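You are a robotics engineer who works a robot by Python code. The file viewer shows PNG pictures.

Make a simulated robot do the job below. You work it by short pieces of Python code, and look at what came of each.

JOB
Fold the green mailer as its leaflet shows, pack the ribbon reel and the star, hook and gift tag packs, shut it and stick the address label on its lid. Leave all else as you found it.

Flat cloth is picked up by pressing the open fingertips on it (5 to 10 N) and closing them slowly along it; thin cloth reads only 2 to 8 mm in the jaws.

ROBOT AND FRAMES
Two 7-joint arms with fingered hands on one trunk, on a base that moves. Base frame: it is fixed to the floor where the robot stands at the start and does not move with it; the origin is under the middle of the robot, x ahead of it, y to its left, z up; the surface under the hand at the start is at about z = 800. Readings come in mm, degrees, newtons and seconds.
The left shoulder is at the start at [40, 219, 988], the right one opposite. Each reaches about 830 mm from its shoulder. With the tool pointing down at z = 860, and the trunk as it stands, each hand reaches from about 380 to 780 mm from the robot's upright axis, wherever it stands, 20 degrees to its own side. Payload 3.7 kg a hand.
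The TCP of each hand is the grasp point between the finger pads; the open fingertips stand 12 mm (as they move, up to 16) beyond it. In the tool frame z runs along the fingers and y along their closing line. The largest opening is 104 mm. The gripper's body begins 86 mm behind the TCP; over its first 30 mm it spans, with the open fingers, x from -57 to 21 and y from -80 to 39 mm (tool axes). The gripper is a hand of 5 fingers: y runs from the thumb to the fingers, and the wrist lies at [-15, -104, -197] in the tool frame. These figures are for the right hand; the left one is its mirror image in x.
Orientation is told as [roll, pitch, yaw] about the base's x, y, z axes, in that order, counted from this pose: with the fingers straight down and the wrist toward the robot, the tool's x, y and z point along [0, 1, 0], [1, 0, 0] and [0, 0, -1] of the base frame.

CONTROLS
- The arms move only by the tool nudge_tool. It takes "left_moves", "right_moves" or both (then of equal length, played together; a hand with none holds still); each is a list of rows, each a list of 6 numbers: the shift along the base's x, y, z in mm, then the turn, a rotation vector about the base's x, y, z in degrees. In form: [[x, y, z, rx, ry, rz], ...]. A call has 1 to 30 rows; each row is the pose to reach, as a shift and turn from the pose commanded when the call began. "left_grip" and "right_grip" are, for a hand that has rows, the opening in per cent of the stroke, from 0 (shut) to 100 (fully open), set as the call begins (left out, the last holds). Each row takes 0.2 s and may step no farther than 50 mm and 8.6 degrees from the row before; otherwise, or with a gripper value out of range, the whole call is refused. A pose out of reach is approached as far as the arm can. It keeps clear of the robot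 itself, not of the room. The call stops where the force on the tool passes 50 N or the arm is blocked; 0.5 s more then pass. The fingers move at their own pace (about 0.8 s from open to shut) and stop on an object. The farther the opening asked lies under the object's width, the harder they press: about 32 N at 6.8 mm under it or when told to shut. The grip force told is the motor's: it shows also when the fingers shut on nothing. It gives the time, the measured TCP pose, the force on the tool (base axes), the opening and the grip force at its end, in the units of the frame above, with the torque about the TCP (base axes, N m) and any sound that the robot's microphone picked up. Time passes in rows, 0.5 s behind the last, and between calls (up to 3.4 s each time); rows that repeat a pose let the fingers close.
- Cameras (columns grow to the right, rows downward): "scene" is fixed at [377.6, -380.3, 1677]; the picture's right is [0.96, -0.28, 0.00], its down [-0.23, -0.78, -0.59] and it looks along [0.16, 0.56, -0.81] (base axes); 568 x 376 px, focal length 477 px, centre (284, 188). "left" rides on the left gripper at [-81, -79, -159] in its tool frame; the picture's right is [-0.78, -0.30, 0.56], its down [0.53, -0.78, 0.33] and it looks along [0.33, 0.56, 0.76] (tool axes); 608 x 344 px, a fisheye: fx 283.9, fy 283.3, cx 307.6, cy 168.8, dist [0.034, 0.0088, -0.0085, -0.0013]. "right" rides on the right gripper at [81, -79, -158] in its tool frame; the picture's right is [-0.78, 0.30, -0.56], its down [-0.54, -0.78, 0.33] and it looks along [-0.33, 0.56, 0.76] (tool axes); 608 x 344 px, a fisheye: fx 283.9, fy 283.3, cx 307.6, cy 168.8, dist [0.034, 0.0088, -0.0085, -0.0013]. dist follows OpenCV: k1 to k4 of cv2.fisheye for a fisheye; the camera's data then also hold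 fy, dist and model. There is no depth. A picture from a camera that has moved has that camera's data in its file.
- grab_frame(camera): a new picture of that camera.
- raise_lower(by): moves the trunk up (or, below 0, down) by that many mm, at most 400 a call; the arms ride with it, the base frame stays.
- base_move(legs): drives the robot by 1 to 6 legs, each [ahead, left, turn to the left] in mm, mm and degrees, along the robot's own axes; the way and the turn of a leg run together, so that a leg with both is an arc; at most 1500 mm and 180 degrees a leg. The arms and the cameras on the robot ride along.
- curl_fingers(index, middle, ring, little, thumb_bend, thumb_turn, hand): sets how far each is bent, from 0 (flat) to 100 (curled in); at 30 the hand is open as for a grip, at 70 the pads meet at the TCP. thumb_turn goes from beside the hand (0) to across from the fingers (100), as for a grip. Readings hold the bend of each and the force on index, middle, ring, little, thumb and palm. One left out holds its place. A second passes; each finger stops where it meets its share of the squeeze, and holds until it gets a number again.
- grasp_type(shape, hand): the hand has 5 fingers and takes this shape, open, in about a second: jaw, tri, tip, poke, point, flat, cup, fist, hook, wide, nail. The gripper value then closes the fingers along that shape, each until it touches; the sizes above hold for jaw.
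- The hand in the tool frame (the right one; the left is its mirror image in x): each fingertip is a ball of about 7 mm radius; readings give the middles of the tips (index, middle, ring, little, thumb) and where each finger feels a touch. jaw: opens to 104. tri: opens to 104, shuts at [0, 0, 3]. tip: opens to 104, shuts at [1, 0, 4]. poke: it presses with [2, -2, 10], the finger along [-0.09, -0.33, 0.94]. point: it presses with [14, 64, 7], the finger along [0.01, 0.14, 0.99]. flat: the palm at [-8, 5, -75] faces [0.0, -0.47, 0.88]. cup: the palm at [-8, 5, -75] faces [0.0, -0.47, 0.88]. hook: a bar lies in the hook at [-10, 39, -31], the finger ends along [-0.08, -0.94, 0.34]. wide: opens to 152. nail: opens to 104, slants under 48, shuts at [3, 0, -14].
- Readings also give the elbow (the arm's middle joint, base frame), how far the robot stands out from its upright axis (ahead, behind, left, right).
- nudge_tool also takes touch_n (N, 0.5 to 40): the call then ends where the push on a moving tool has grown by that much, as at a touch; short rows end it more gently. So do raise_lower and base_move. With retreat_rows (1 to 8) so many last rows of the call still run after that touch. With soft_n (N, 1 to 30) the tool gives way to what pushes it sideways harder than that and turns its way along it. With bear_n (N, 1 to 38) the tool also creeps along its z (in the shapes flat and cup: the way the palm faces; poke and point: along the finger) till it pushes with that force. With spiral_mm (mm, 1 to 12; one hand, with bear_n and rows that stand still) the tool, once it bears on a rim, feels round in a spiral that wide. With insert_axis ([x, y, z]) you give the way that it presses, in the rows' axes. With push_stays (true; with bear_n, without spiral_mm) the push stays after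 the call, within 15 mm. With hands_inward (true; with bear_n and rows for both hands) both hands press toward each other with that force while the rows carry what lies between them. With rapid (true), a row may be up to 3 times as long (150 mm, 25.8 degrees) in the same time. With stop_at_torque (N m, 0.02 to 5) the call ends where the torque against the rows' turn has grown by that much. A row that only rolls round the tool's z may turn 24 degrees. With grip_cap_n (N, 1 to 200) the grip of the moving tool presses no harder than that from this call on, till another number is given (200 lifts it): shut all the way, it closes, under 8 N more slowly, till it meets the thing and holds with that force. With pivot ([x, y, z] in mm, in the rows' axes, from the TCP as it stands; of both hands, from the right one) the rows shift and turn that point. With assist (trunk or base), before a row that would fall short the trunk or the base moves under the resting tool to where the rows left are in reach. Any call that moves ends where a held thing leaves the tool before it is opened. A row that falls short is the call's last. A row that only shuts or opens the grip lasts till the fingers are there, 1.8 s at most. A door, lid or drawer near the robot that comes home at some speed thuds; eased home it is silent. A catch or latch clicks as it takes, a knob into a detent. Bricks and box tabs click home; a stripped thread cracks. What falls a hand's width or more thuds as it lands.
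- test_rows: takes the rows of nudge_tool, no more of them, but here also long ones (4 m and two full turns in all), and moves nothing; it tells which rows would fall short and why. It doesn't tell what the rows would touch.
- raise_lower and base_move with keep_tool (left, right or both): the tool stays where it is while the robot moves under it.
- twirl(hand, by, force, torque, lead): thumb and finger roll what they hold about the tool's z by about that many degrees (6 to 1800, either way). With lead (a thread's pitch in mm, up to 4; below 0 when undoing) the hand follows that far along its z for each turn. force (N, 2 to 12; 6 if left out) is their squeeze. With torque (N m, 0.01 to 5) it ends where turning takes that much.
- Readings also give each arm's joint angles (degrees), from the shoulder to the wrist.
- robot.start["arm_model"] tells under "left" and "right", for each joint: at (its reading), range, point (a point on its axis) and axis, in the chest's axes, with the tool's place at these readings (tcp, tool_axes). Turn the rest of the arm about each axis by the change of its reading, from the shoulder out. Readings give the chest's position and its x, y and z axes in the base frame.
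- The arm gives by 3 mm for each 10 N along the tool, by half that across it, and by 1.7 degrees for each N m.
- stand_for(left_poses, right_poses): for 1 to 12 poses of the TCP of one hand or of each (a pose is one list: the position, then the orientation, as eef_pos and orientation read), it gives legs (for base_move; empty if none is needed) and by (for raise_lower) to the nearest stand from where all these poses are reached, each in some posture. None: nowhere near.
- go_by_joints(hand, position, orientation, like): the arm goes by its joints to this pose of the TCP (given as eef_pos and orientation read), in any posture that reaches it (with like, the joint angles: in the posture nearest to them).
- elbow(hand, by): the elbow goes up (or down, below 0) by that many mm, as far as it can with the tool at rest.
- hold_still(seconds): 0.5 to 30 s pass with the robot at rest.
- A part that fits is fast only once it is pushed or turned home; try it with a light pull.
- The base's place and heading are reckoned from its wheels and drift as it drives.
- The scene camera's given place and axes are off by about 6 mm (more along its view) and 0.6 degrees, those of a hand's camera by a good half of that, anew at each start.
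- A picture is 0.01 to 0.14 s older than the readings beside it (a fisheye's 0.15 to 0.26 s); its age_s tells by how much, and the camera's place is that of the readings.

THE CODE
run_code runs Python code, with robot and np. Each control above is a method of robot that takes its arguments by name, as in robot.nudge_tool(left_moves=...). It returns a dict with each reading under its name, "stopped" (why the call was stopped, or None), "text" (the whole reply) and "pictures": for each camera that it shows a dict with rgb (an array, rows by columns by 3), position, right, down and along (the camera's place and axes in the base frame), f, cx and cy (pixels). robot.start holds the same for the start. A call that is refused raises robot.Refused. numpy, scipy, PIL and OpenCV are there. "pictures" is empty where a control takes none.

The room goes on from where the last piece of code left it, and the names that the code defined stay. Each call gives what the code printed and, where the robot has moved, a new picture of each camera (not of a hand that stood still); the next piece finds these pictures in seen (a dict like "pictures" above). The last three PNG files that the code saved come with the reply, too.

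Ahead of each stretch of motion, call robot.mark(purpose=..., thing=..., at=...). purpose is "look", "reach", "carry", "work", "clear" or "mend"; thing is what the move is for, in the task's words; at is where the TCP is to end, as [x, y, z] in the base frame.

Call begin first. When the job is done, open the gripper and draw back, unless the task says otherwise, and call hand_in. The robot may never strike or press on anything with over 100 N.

Request:
begin()

```text
The code runs in /workdir/runs/start0.
t: 0.0
left_eef_pos: [445.0, 329.6, 1049.0]
left_orientation: [0.0, 0.1, -0.1]
left_ft_force: [0.3, 0.2, 0.9]
left_ft_torque: [0.04, -0.02, -0.01]
left_gripper_width: 103.7
left_gripper_force: 0.1
left_shape: jaw
left_bend: [30.0, 30.0, 30.0, 30.0, 30.0, 97.0]
left_finger forces: [0.1, 0.0, 0.0, 0.0, 0.1, 0.1]
left_fingertips: [[-5.3, 58.0, 2.6], [10.2, 59.1, 4.4], [27.5, 60.3, -1.1], [43.1, 57.4, -18.8], [-0.1, -58.6, 2.1]]
left_joint angles: [92.5, 56.0, -37.4, 102.0, 75.0, -115.3, 33.8]
left_elbow: [226.3, 473.4, 1011.4]
right_eef_pos: [588.5, -32.9, 1067.0]
right_orientation: [0.0, 0.1, 0.0]
right_ft_force: [0.0, -0.3, 0.0]
right_ft_torque: [-0.03, 0.0, 0.0]
right_gripper_width: 103.8
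right_gripper_force: 0.0
right_shape: jaw
right_bend: [30.0, 30.0, 30.0, 30.0, 30.0, 97.0]
right_finger forces: [0.0, 0.0, 0.0, 0.1, 0.0, 0.0]
right_fingertips: [[6.1, 57.5, 2.8], [-10.7, 58.9, 4.5], [-27.8, 59.1, -0.3], [-42.5, 56.5, -19.5], [0.3, -59.2, 1.5]]
right_joint angles: [116.9, 10.3, -79.8, 59.9, -102.7, 92.1, -131.5]
right_elbow: [320.0, -256.3, 1132.8]
trunk travel left (down, up): [-225.0, 246.0]
robot x, y, heading: [-0.5, 1.0, 0.1]
stands out: [665.0, 427.0, 555.0, 327.0]
chest position: [2.0, 1.7, 987.7]
chest axes: [[1.0, 0.0, -0.0017], [0.0, 1.0, -0.0015], [0.0017, 0.0015, 1.0]]
at 0 s; pictures: scene, right, left
```

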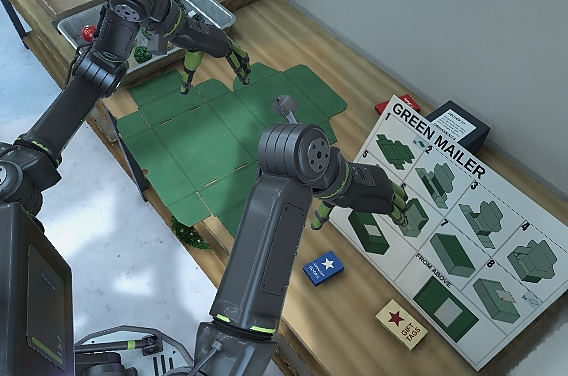

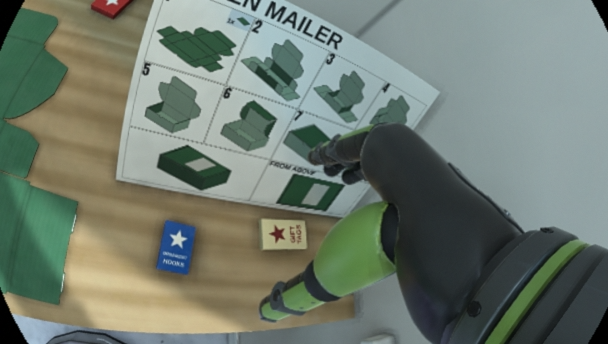

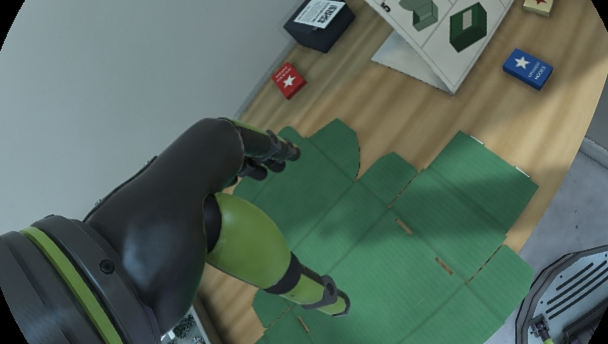

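```python
import numpy as np, cv2
from PIL import Image
st=robot.start
print(st.keys())
for k,v in st['pictures'].items():
    print(k,{a:(b if a!='rgb' else b.shape) for a,b in v.items()})
print(st['arm_model'])
def save(img,name,s=3,crop=None):
    a=img
    if crop: a=a[crop[1]:crop[3],crop[0]:crop[2]]
    a=cv2.resize(a,None,fx=s,fy=s,interpolation=cv2.INTER_CUBIC)
    Image.fromarray(a).save(name)
P=st['pictures']
save(P['scene']['rgb'],'s.png',3)
save(P['right']['rgb'],'r.png',3)
save(P['left']['rgb'],'l.png',3)
```

```text
dict_keys(['stopped', 'text', 't', 'left_eef_pos', 'left_orientation', 'left_ft_force', 'left_ft_torque', 'left_gripper_width', 'left_gripper_force', 'left_shape', 'left_bend', 'left_finger forces', 'left_fingertips', 'left_joint angles', 'left_elbow', 'right_eef_pos', 'right_orientation', 'right_ft_force', 'right_ft_torque', 'right_gripper_width', 'right_gripper_force', 'right_shape', 'right_bend', 'right_finger forces', 'right_fingertips', 'right_joint angles', 'right_elbow', 'trunk travel left (down, up)', 'robot x, y, heading', 'stands out', 'chest position', 'chest axes', 'pictures', 'arm_model'])
scene {'position': array([ 377.6, -380.3, 1677. ]), 'right': array([ 0.9599, -0.2805,  0.    ]), 'down': array([-0.2272, -0.7776, -0.5863]), 'along': array([ 0.1644,  0.5627, -0.8101]), 'f': 477.3, 'cx': 284.0, 'cy': 188.0, 'age_s': 0.044, 'rgb': (376, 568, 3)}
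right {'position': array([ 509.9,   45.8, 1224.1]), 'right': array([ 0.2954, -0.7762,  0.5569]), 'down': array([-0.7768, -0.5345, -0.333 ]), 'along': array([ 0.5562, -0.3343, -0.7608]), 'f': 283.9, 'cx': 307.6, 'cy': 168.8, 'fy': 283.3, 'dist': array([ 0.034 ,  0.0088, -0.0085, -0.0013]), 'model': 'fisheye', 'age_s': 0.234, 'rgb': (344, 608, 3)}
left {'position': array([ 366.9,  247.1, 1208.3]), 'right': array([-0.298 , -0.777 , -0.5544]), 'down': array([-0.7777,  0.5345, -0.3309]), 'along': array([ 0.5534,  0.3326, -0.7636]), 'f': 283.9, 'cx': 307.6, 'cy': 168.8, 'fy': 283.3, 'dist': array([ 0.034 ,  0.0088, -0.0085, -0.0013]), 'model': 'fisheye', 'age_s': 0.173, 'rgb': (344, 608, 3)}
{'left': {'at': [92.48, 56.04, -37.36, 101.97, 75.0, -115.28, 33.78], 'range': [[-66.0, 170.0], [-23.0, 147.0], [-147.0, 147.0], [2.0, 144.0], [-164.0, 164.0], [-115.0, 115.0], [-172.0, 172.0]], 'point': [[38.3, 149.1, 0.9], [38.3, 217.7, 1.0], [91.4, 296.6, 3.5], [224.7, 473.9, 25.7], [269.5, 441.4, 103.9], [337.4, 340.9, 261.7], [370.6, 341.0, 217.9]], 'axis': [[0.0, -1.0, -0.0015], [-0.0449, -0.0015, 0.999], [-0.5581, -0.8294, -0.0263], [0.6858, -0.4431, -0.5773], [-0.3412, 0.5048, -0.7929], [-0.4434, -0.8302, -0.3378], [-0.6037, -0.0019, 0.7972]], 'slides': [False, False, False, False, False, False, False], 'tcp': [442.3, 326.4, 64.7], 'tool_axes': [[0.0001, 1.0, 0.0025], [1.0, -0.0001, 0.0024], [0.0024, 0.0025, -1.0]]}, 'right': {'at': [116.94, 10.27, -79.84, 59.91, -102.74, 92.08, -131.46], 'range': [[-66.0, 170.0], [-23.0, 147.0], [-147.0, 147.0], [2.0, 144.0], [-164.0, 164.0], [-115.0, 115.0], [-172.0, 172.0]], 'point': [[38.3, -152.1, 0.4], [38.3, -220.6, 0.3], [121.7, -237.7, 42.9], [317.8, -258.0, 146.9], [379.6, -200.8, 192.6], [480.2, -51.9, 278.3], [513.4, -51.7, 234.4]], 'axis':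 [[0.0, -1.0, -0.0015], [0.4546, 0.0013, -0.8907], [0.8764, -0.179, 0.4471], [-0.4755, -0.1749, 0.8621], [0.5053, 0.748, 0.4304], [-0.5975, 0.6631, -0.4509], [0.6039, 0.0021, -0.7971]], 'slides': [False, False, False, False, False, False, False], 'tcp': [585.1, -36.3, 81.3], 'tool_axes': [[-0.0003, 1.0, 0.0025], [1.0, 0.0003, 0.0026], [0.0026, 0.0025, -1.0]]}}
at 0 s; pictures: s.png, r.png, l.png
```

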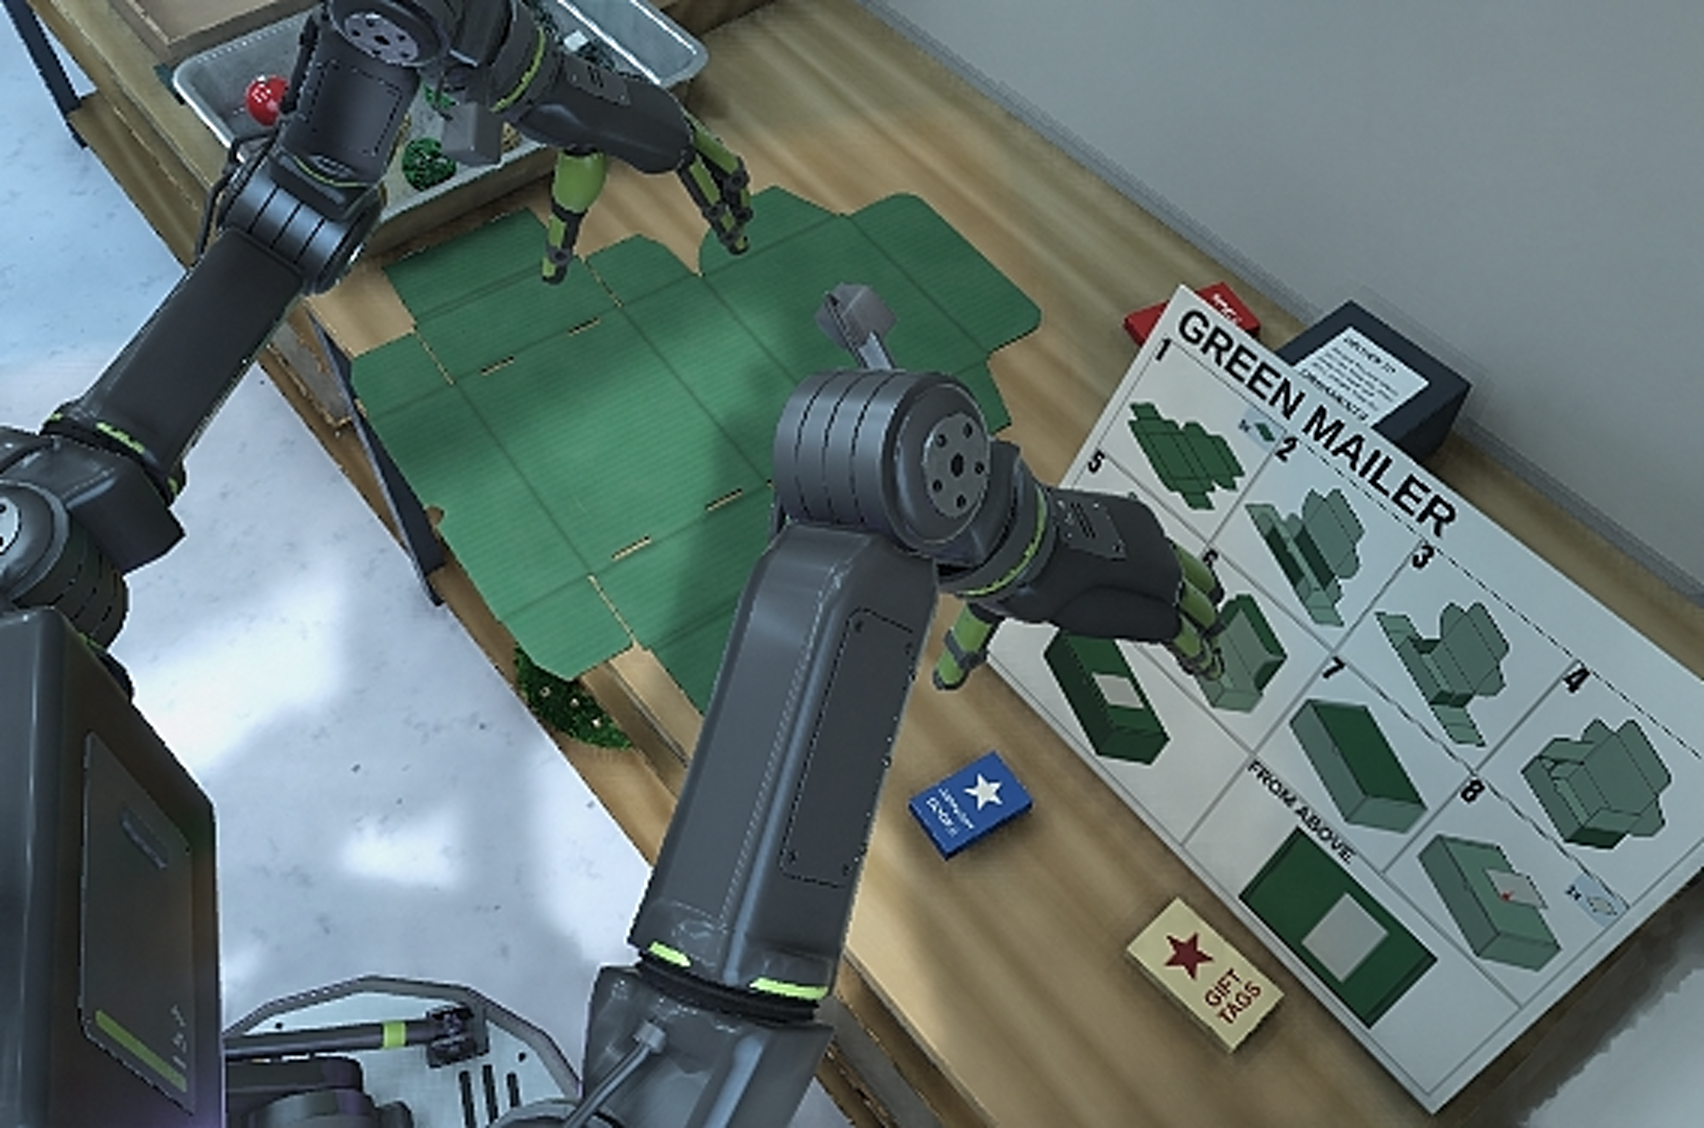

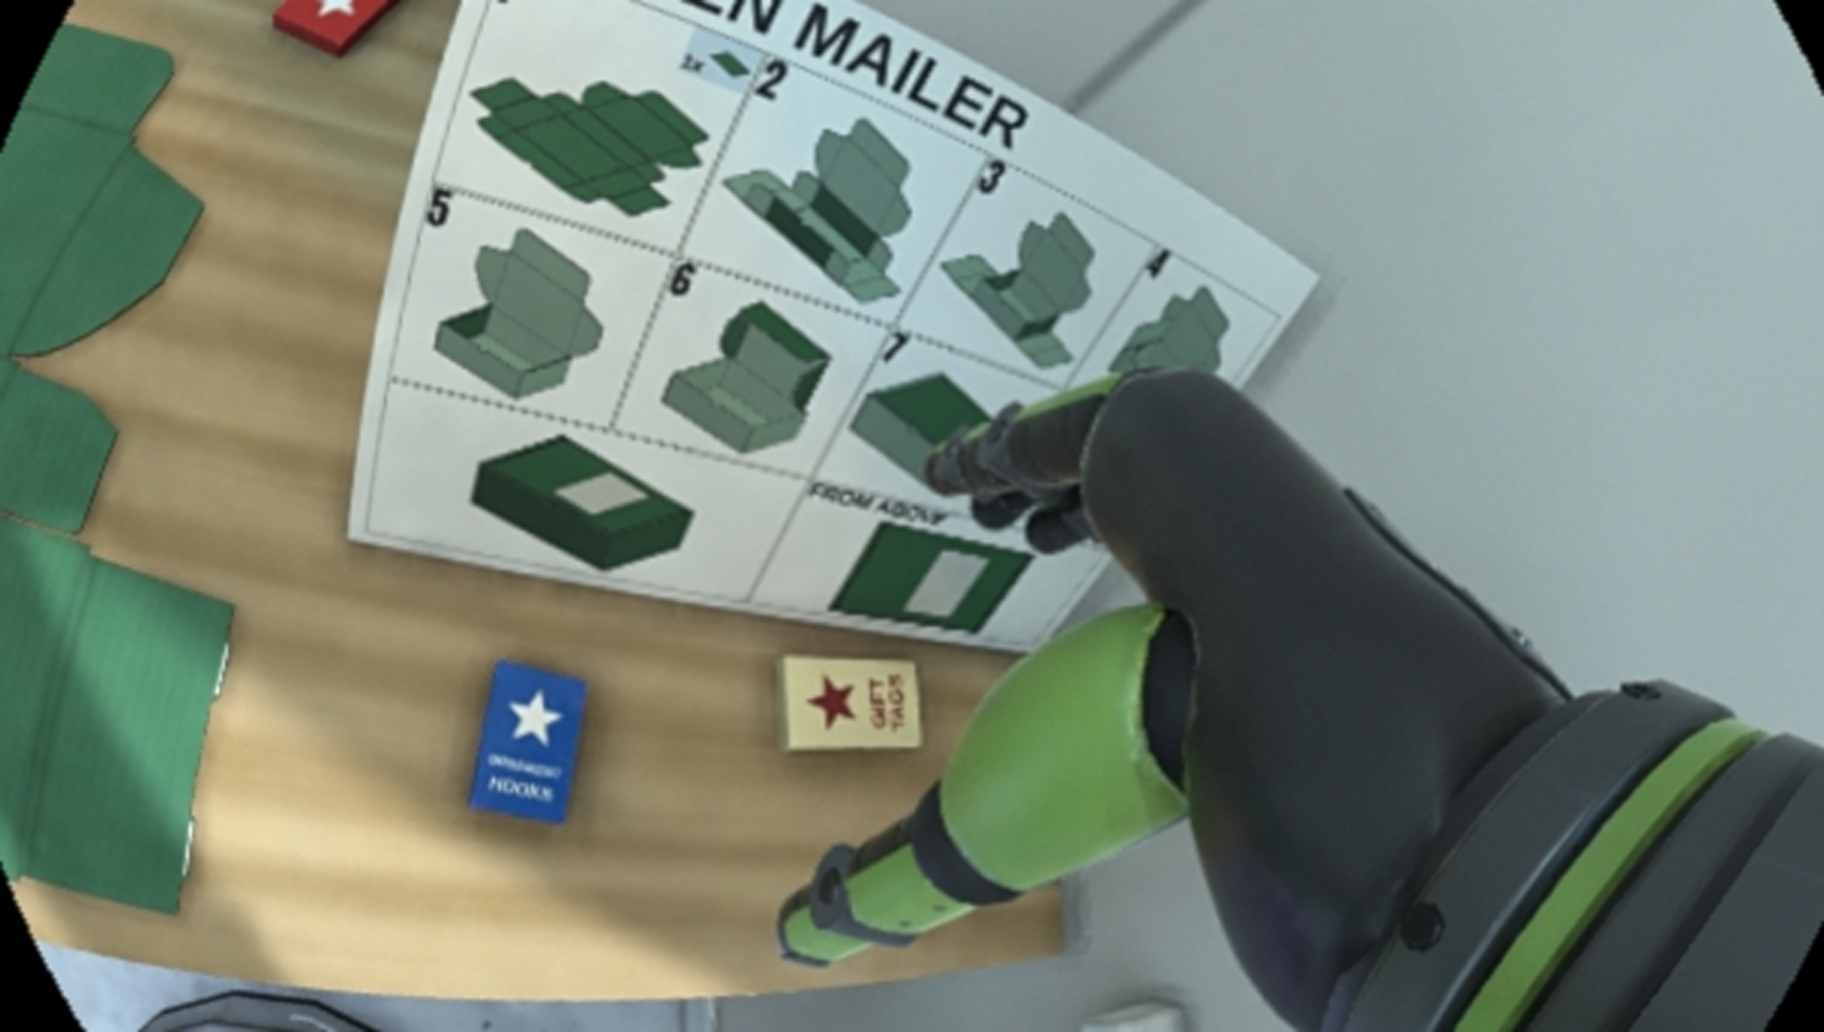

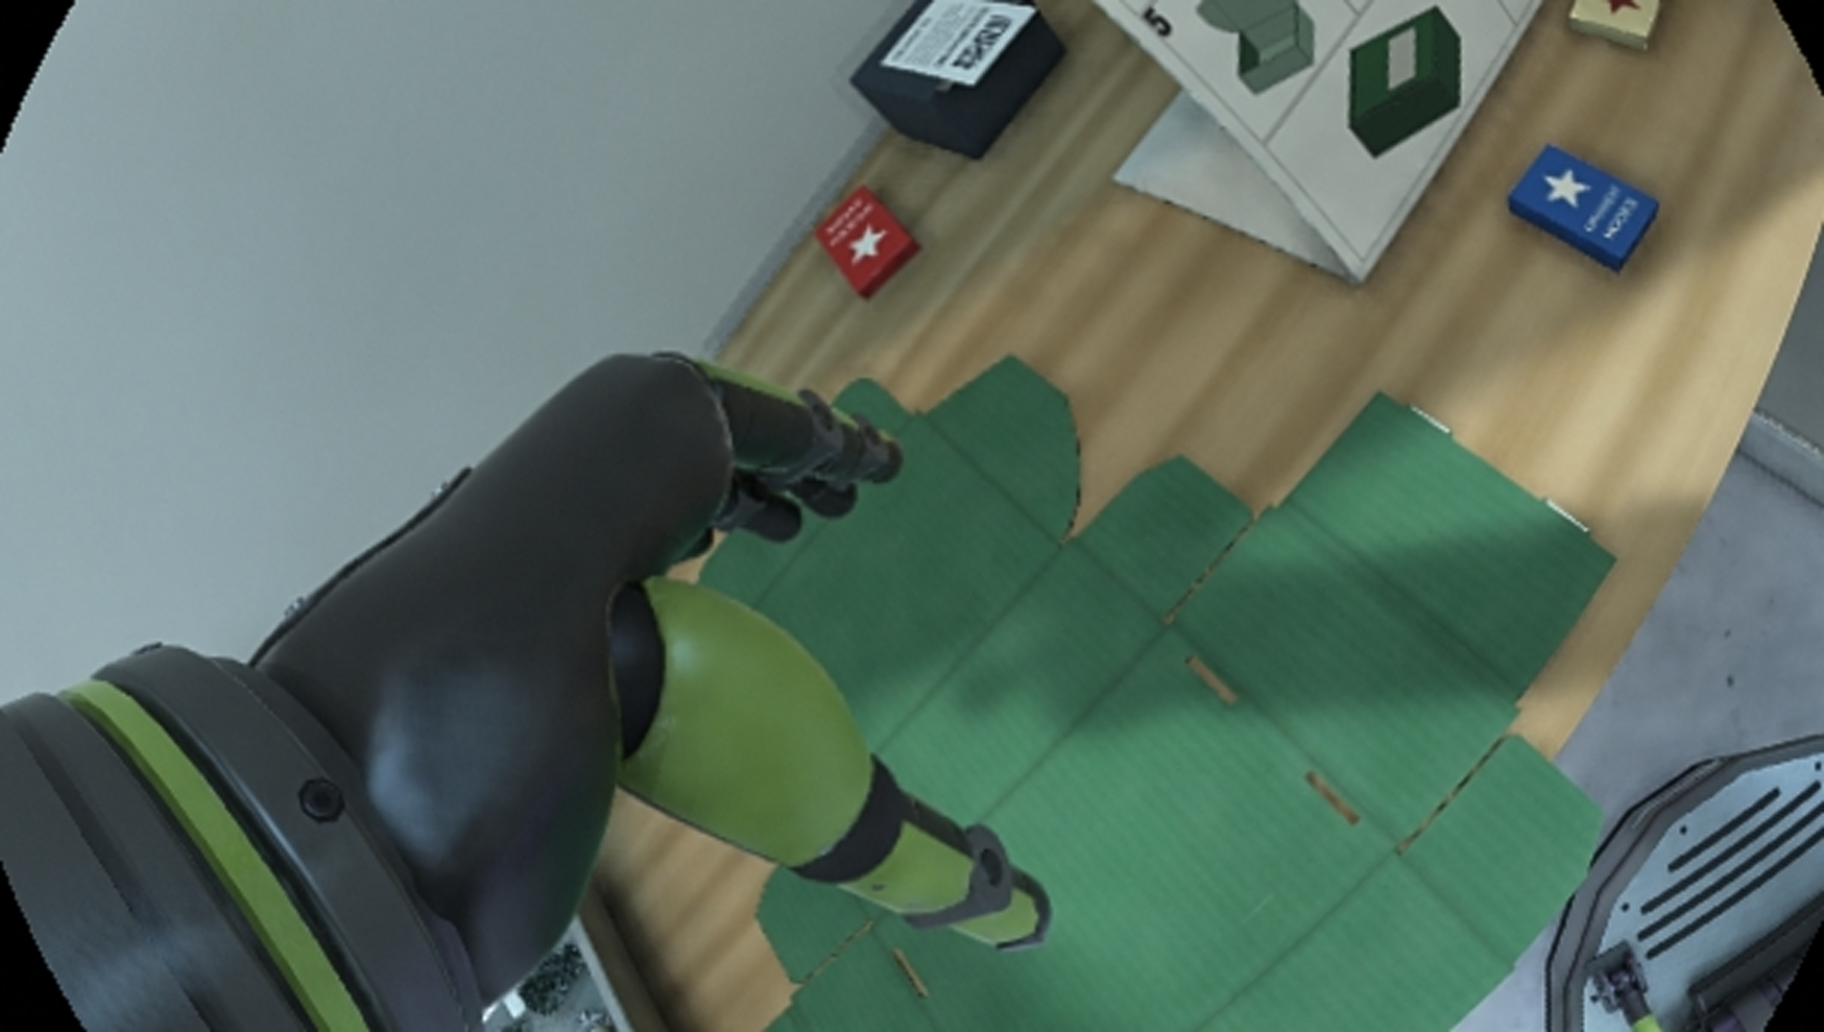

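```python
def proj(cam,Pts):
    Pts=np.asarray(Pts,float); d=Pts-cam['position']
    x=d@cam['right']; y=d@cam['down']; z=d@cam['along']
    if cam.get('model')=='fisheye':
        r=np.hypot(x,y); th=np.arctan2(r,z); k=cam['dist']
        td=th*(1+k[0]*th**2+k[1]*th**4+k[2]*th**6+k[3]*th**8)
        s=td/np.maximum(r,1e-9)
        u=cam['cx']+cam['f']*x*s; v=cam['cy']+cam['fy']*y*s
        bad=th>1.35
    else:
        u=cam['cx']+cam['f']*x/z; v=cam['cy']+cam['f']*y/z; bad=z<=0
    u=np.where(bad,-1e4,u); v=np.where(bad,-1e4,v)
    return np.stack([u,v],-1)
def ray(cam,u,v):
    if cam.get('model')=='fisheye':
        a=(u-cam['cx'])/cam['f']; b=(v-cam['cy'])/cam['fy']; td=np.hypot(a,b); th=td; k=cam['dist']
        for _ in range(20):
            f=th*(1+k[0]*th**2+k[1]*th**4+k[2]*th**6+k[3]*th**8)-td
            th-=f/(1+3*k[0]*th**2+5*k[1]*th**4+7*k[2]*th**6+9*k[3]*th**8)
        s=np.sin(th)/max(td,1e-9); d=cam['right']*a*s+cam['down']*b*s+cam['along']*np.cos(th)
    else:
        d=cam['right']*(u-cam['cx'])/cam['f']+cam['down']*(v-cam['cy'])/cam['f']+cam['along']
    return d/np.linalg.norm(d)
def onz(cam,u,v,z=800):
    d=ray(cam,u,v); p=cam['position']; return p+d*(z-p[2])/d[2]
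def tri(obs):
    A=np.zeros((3,3)); b=np.zeros(3); R=[]
    for cam,u,v in obs:
        d=ray(cam,u,v); M=np.eye(3)-np.outer(d,d); A+=M; b+=M@cam['position']; R.append((M,cam['position']))
    p=np.linalg.solve(A,b); return p,[np.linalg.norm(M@(p-c)) for M,c in R]
def top(cam,name,xr=(250,950),yr=(-350,750),z=800,s=1.5,grid=50,ret=False):
    xs=np.arange(xr[1],xr[0],-1/s); ys=np.arange(yr[1],yr[0],-1/s)
    X,Y=np.meshgrid(xs,ys,indexing='ij')
    uv=proj(cam,np.stack([X,Y,np.full_like(X,z)],-1)).astype(np.float32)
    im=cv2.remap(cam['rgb'],uv[...,0],uv[...,1],cv2.INTER_CUBIC)
    im=np.ascontiguousarray(im)
    if grid:
        ov=im.copy()
        for x in range(int(np.ceil(xr[0]/grid)*grid),xr[1],grid):
            r=int(round((xr[1]-x)*s)); cv2.line(ov,(0,r),(im.shape[1],r),(255,255,0),1); cv2.putText(im,str(x),(2,r-2),0,0.45,(255,0,0),1);cv2.putText(ov,str(x),(2,r-2),0,0.45,(255,0,0),1)
        for y in range(int(np.ceil(yr[0]/grid)*grid),yr[1],grid):
            c=int(round((yr[1]-y)*s)); cv2.line(ov,(c,0),(c,im.shape[0]),(255,255,0),1); cv2.putText(im,str(y),(c+2,12),0,0.45,(255,0,0),1);cv2.putText(ov,str(y),(c+2,12),0,0.45,(255,0,0),1)
        im=cv2.addWeighted(ov,0.25,im,0.75,0)
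    if name: Image.fromarray(im).save(name)
    if ret: return im
for k in ['scene','left','right']:
    top(P[k],k[0]+'t.png',xr=(250,1000),yr=(-400,800))
```

```text
at 0 s; pictures: st.png, lt.png, rt.png
```

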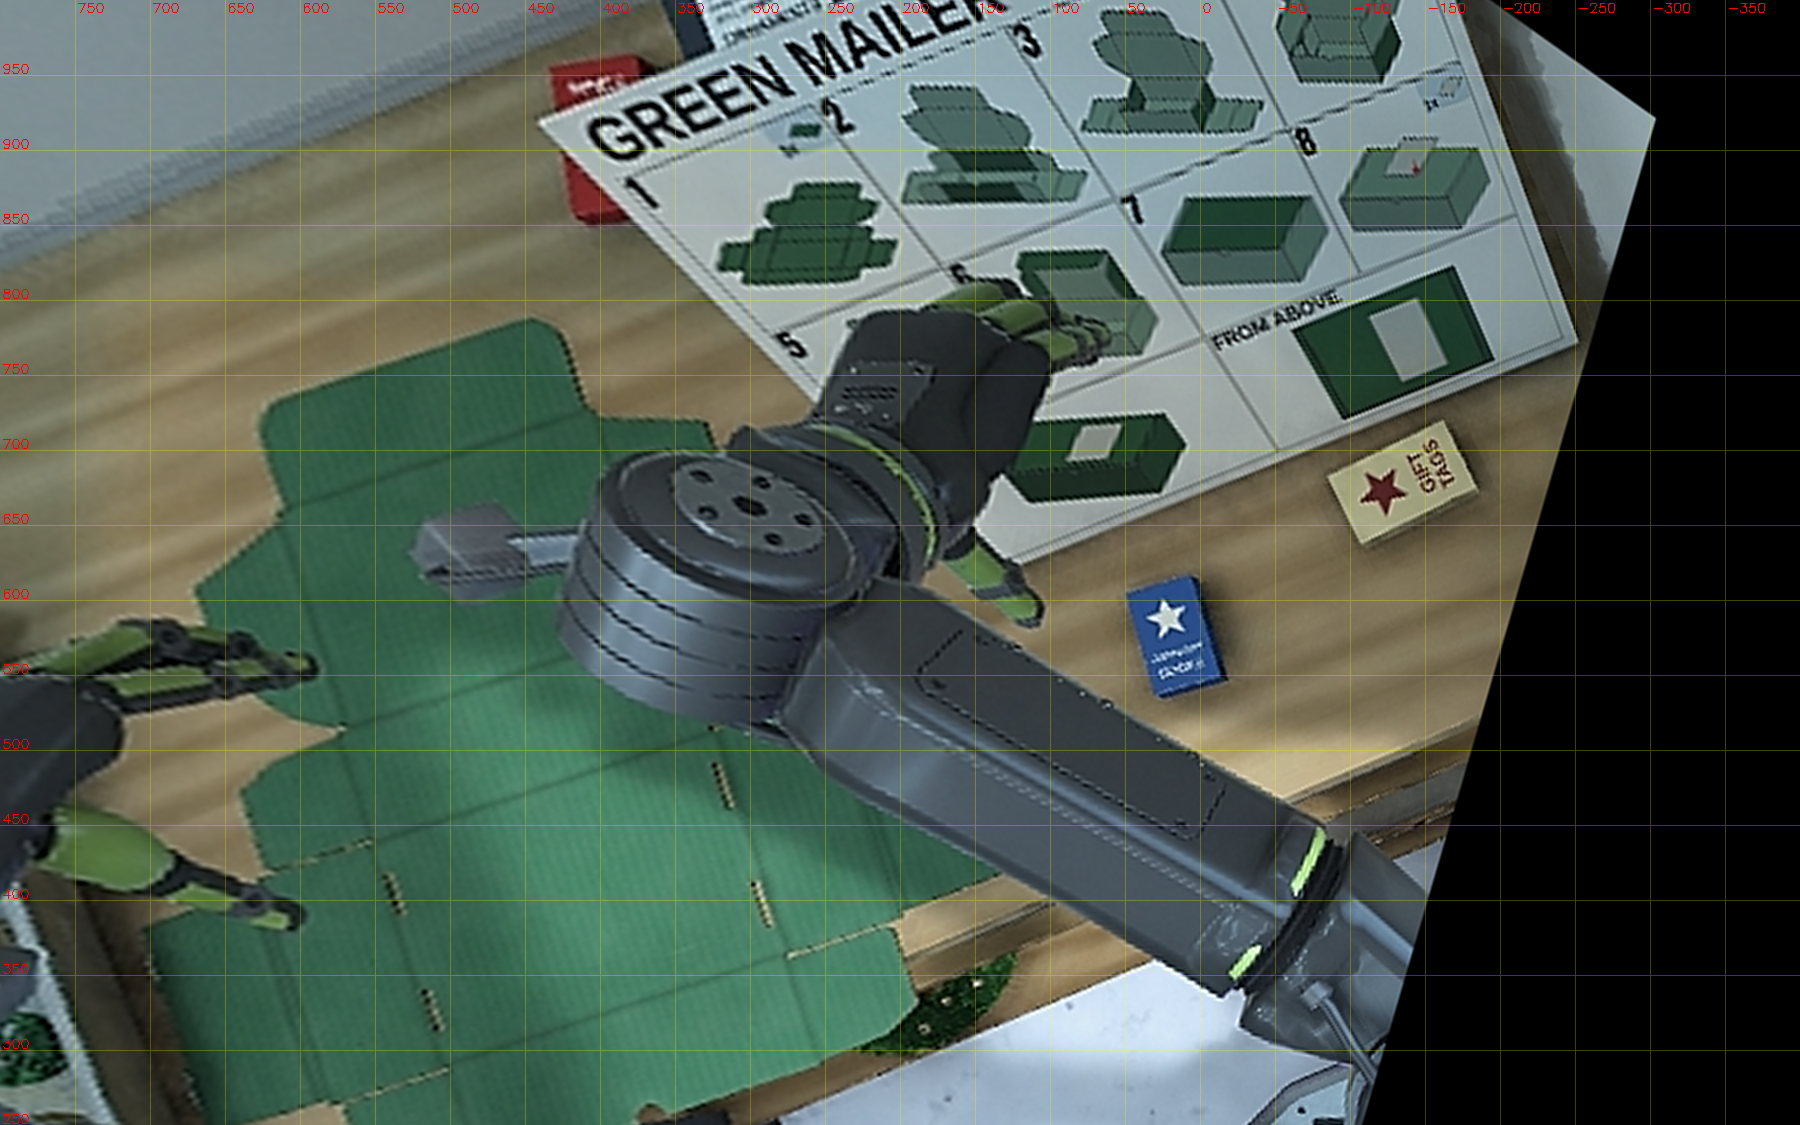

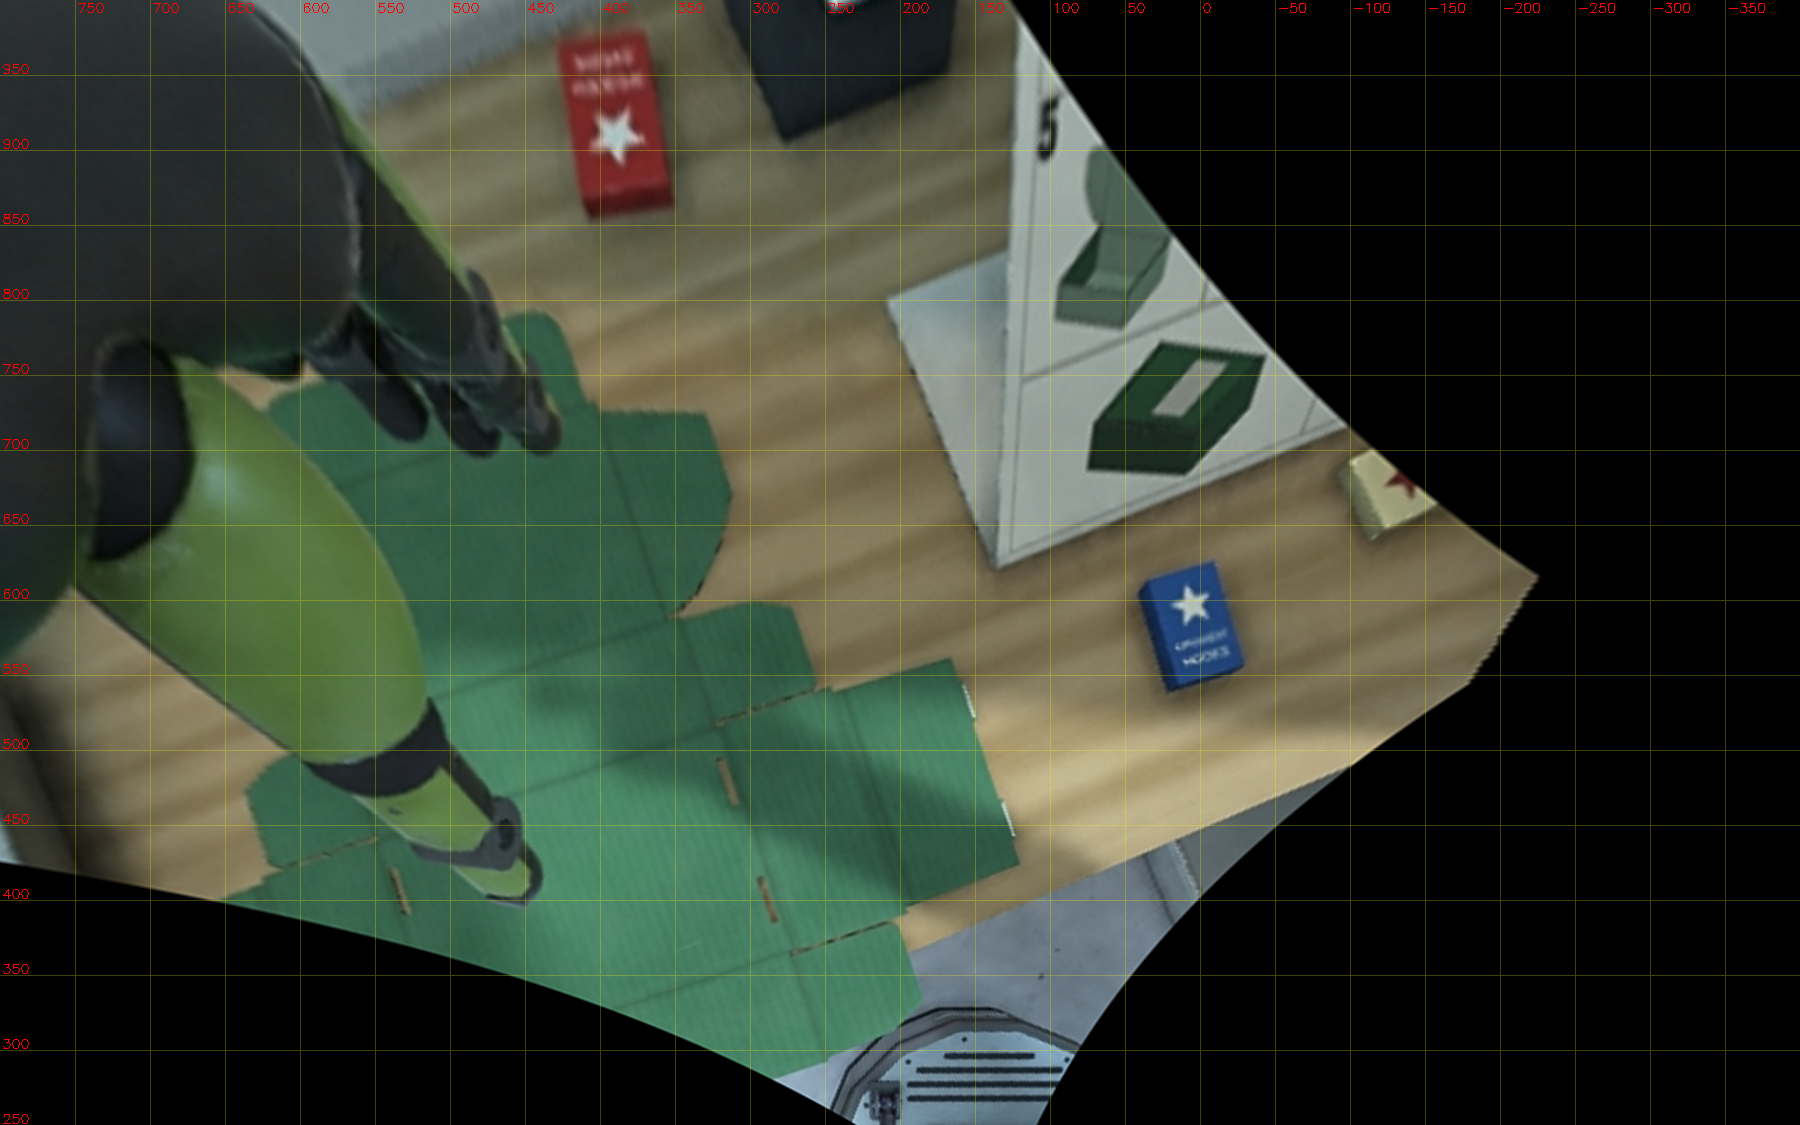

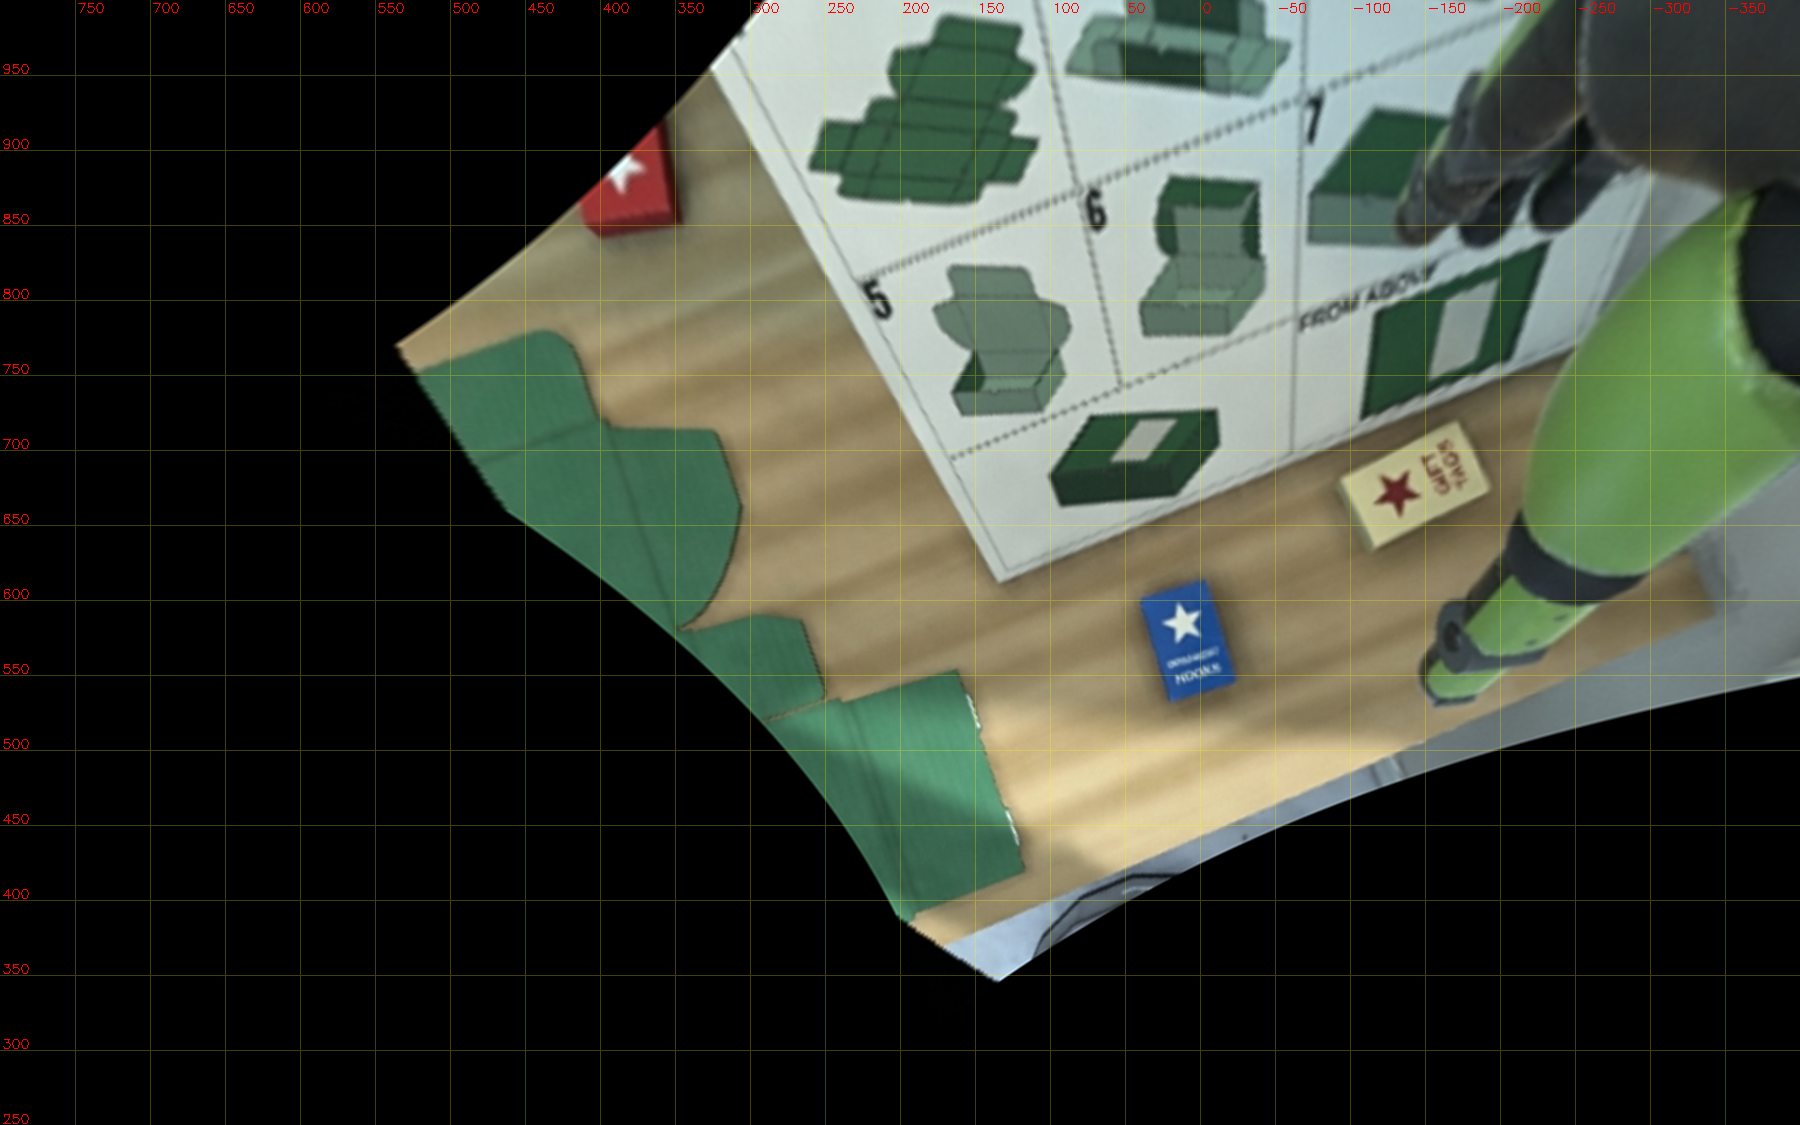

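```python
def avg(camn,n=6):
    fs=[robot.grab_frame(camera=camn) for _ in range(n)]
    cs=[f['pictures'][camn] for f in fs]
    c=dict(cs[-1]); c['rgb']=np.clip(np.mean([x['rgb'].astype(float) for x in cs],0)+0.5,0,255).astype(np.uint8)
    return c
f=robot.grab_frame(camera='scene'); print(f.keys(), f['text'])
S0=avg('scene'); L0=avg('left'); R0=avg('right')
save(S0['rgb'],'a.png',6,(20,0,280,130))
save(S0['rgb'],'b.png',6,(320,85,568,376))
save(R0['rgb'],'c.png',5,(110,0,445,220))
```

```text
dict_keys(['stopped', 'text', 'taken', 'pictures']) taken
at 0 s; pictures: a.png, b.png, c.png
```

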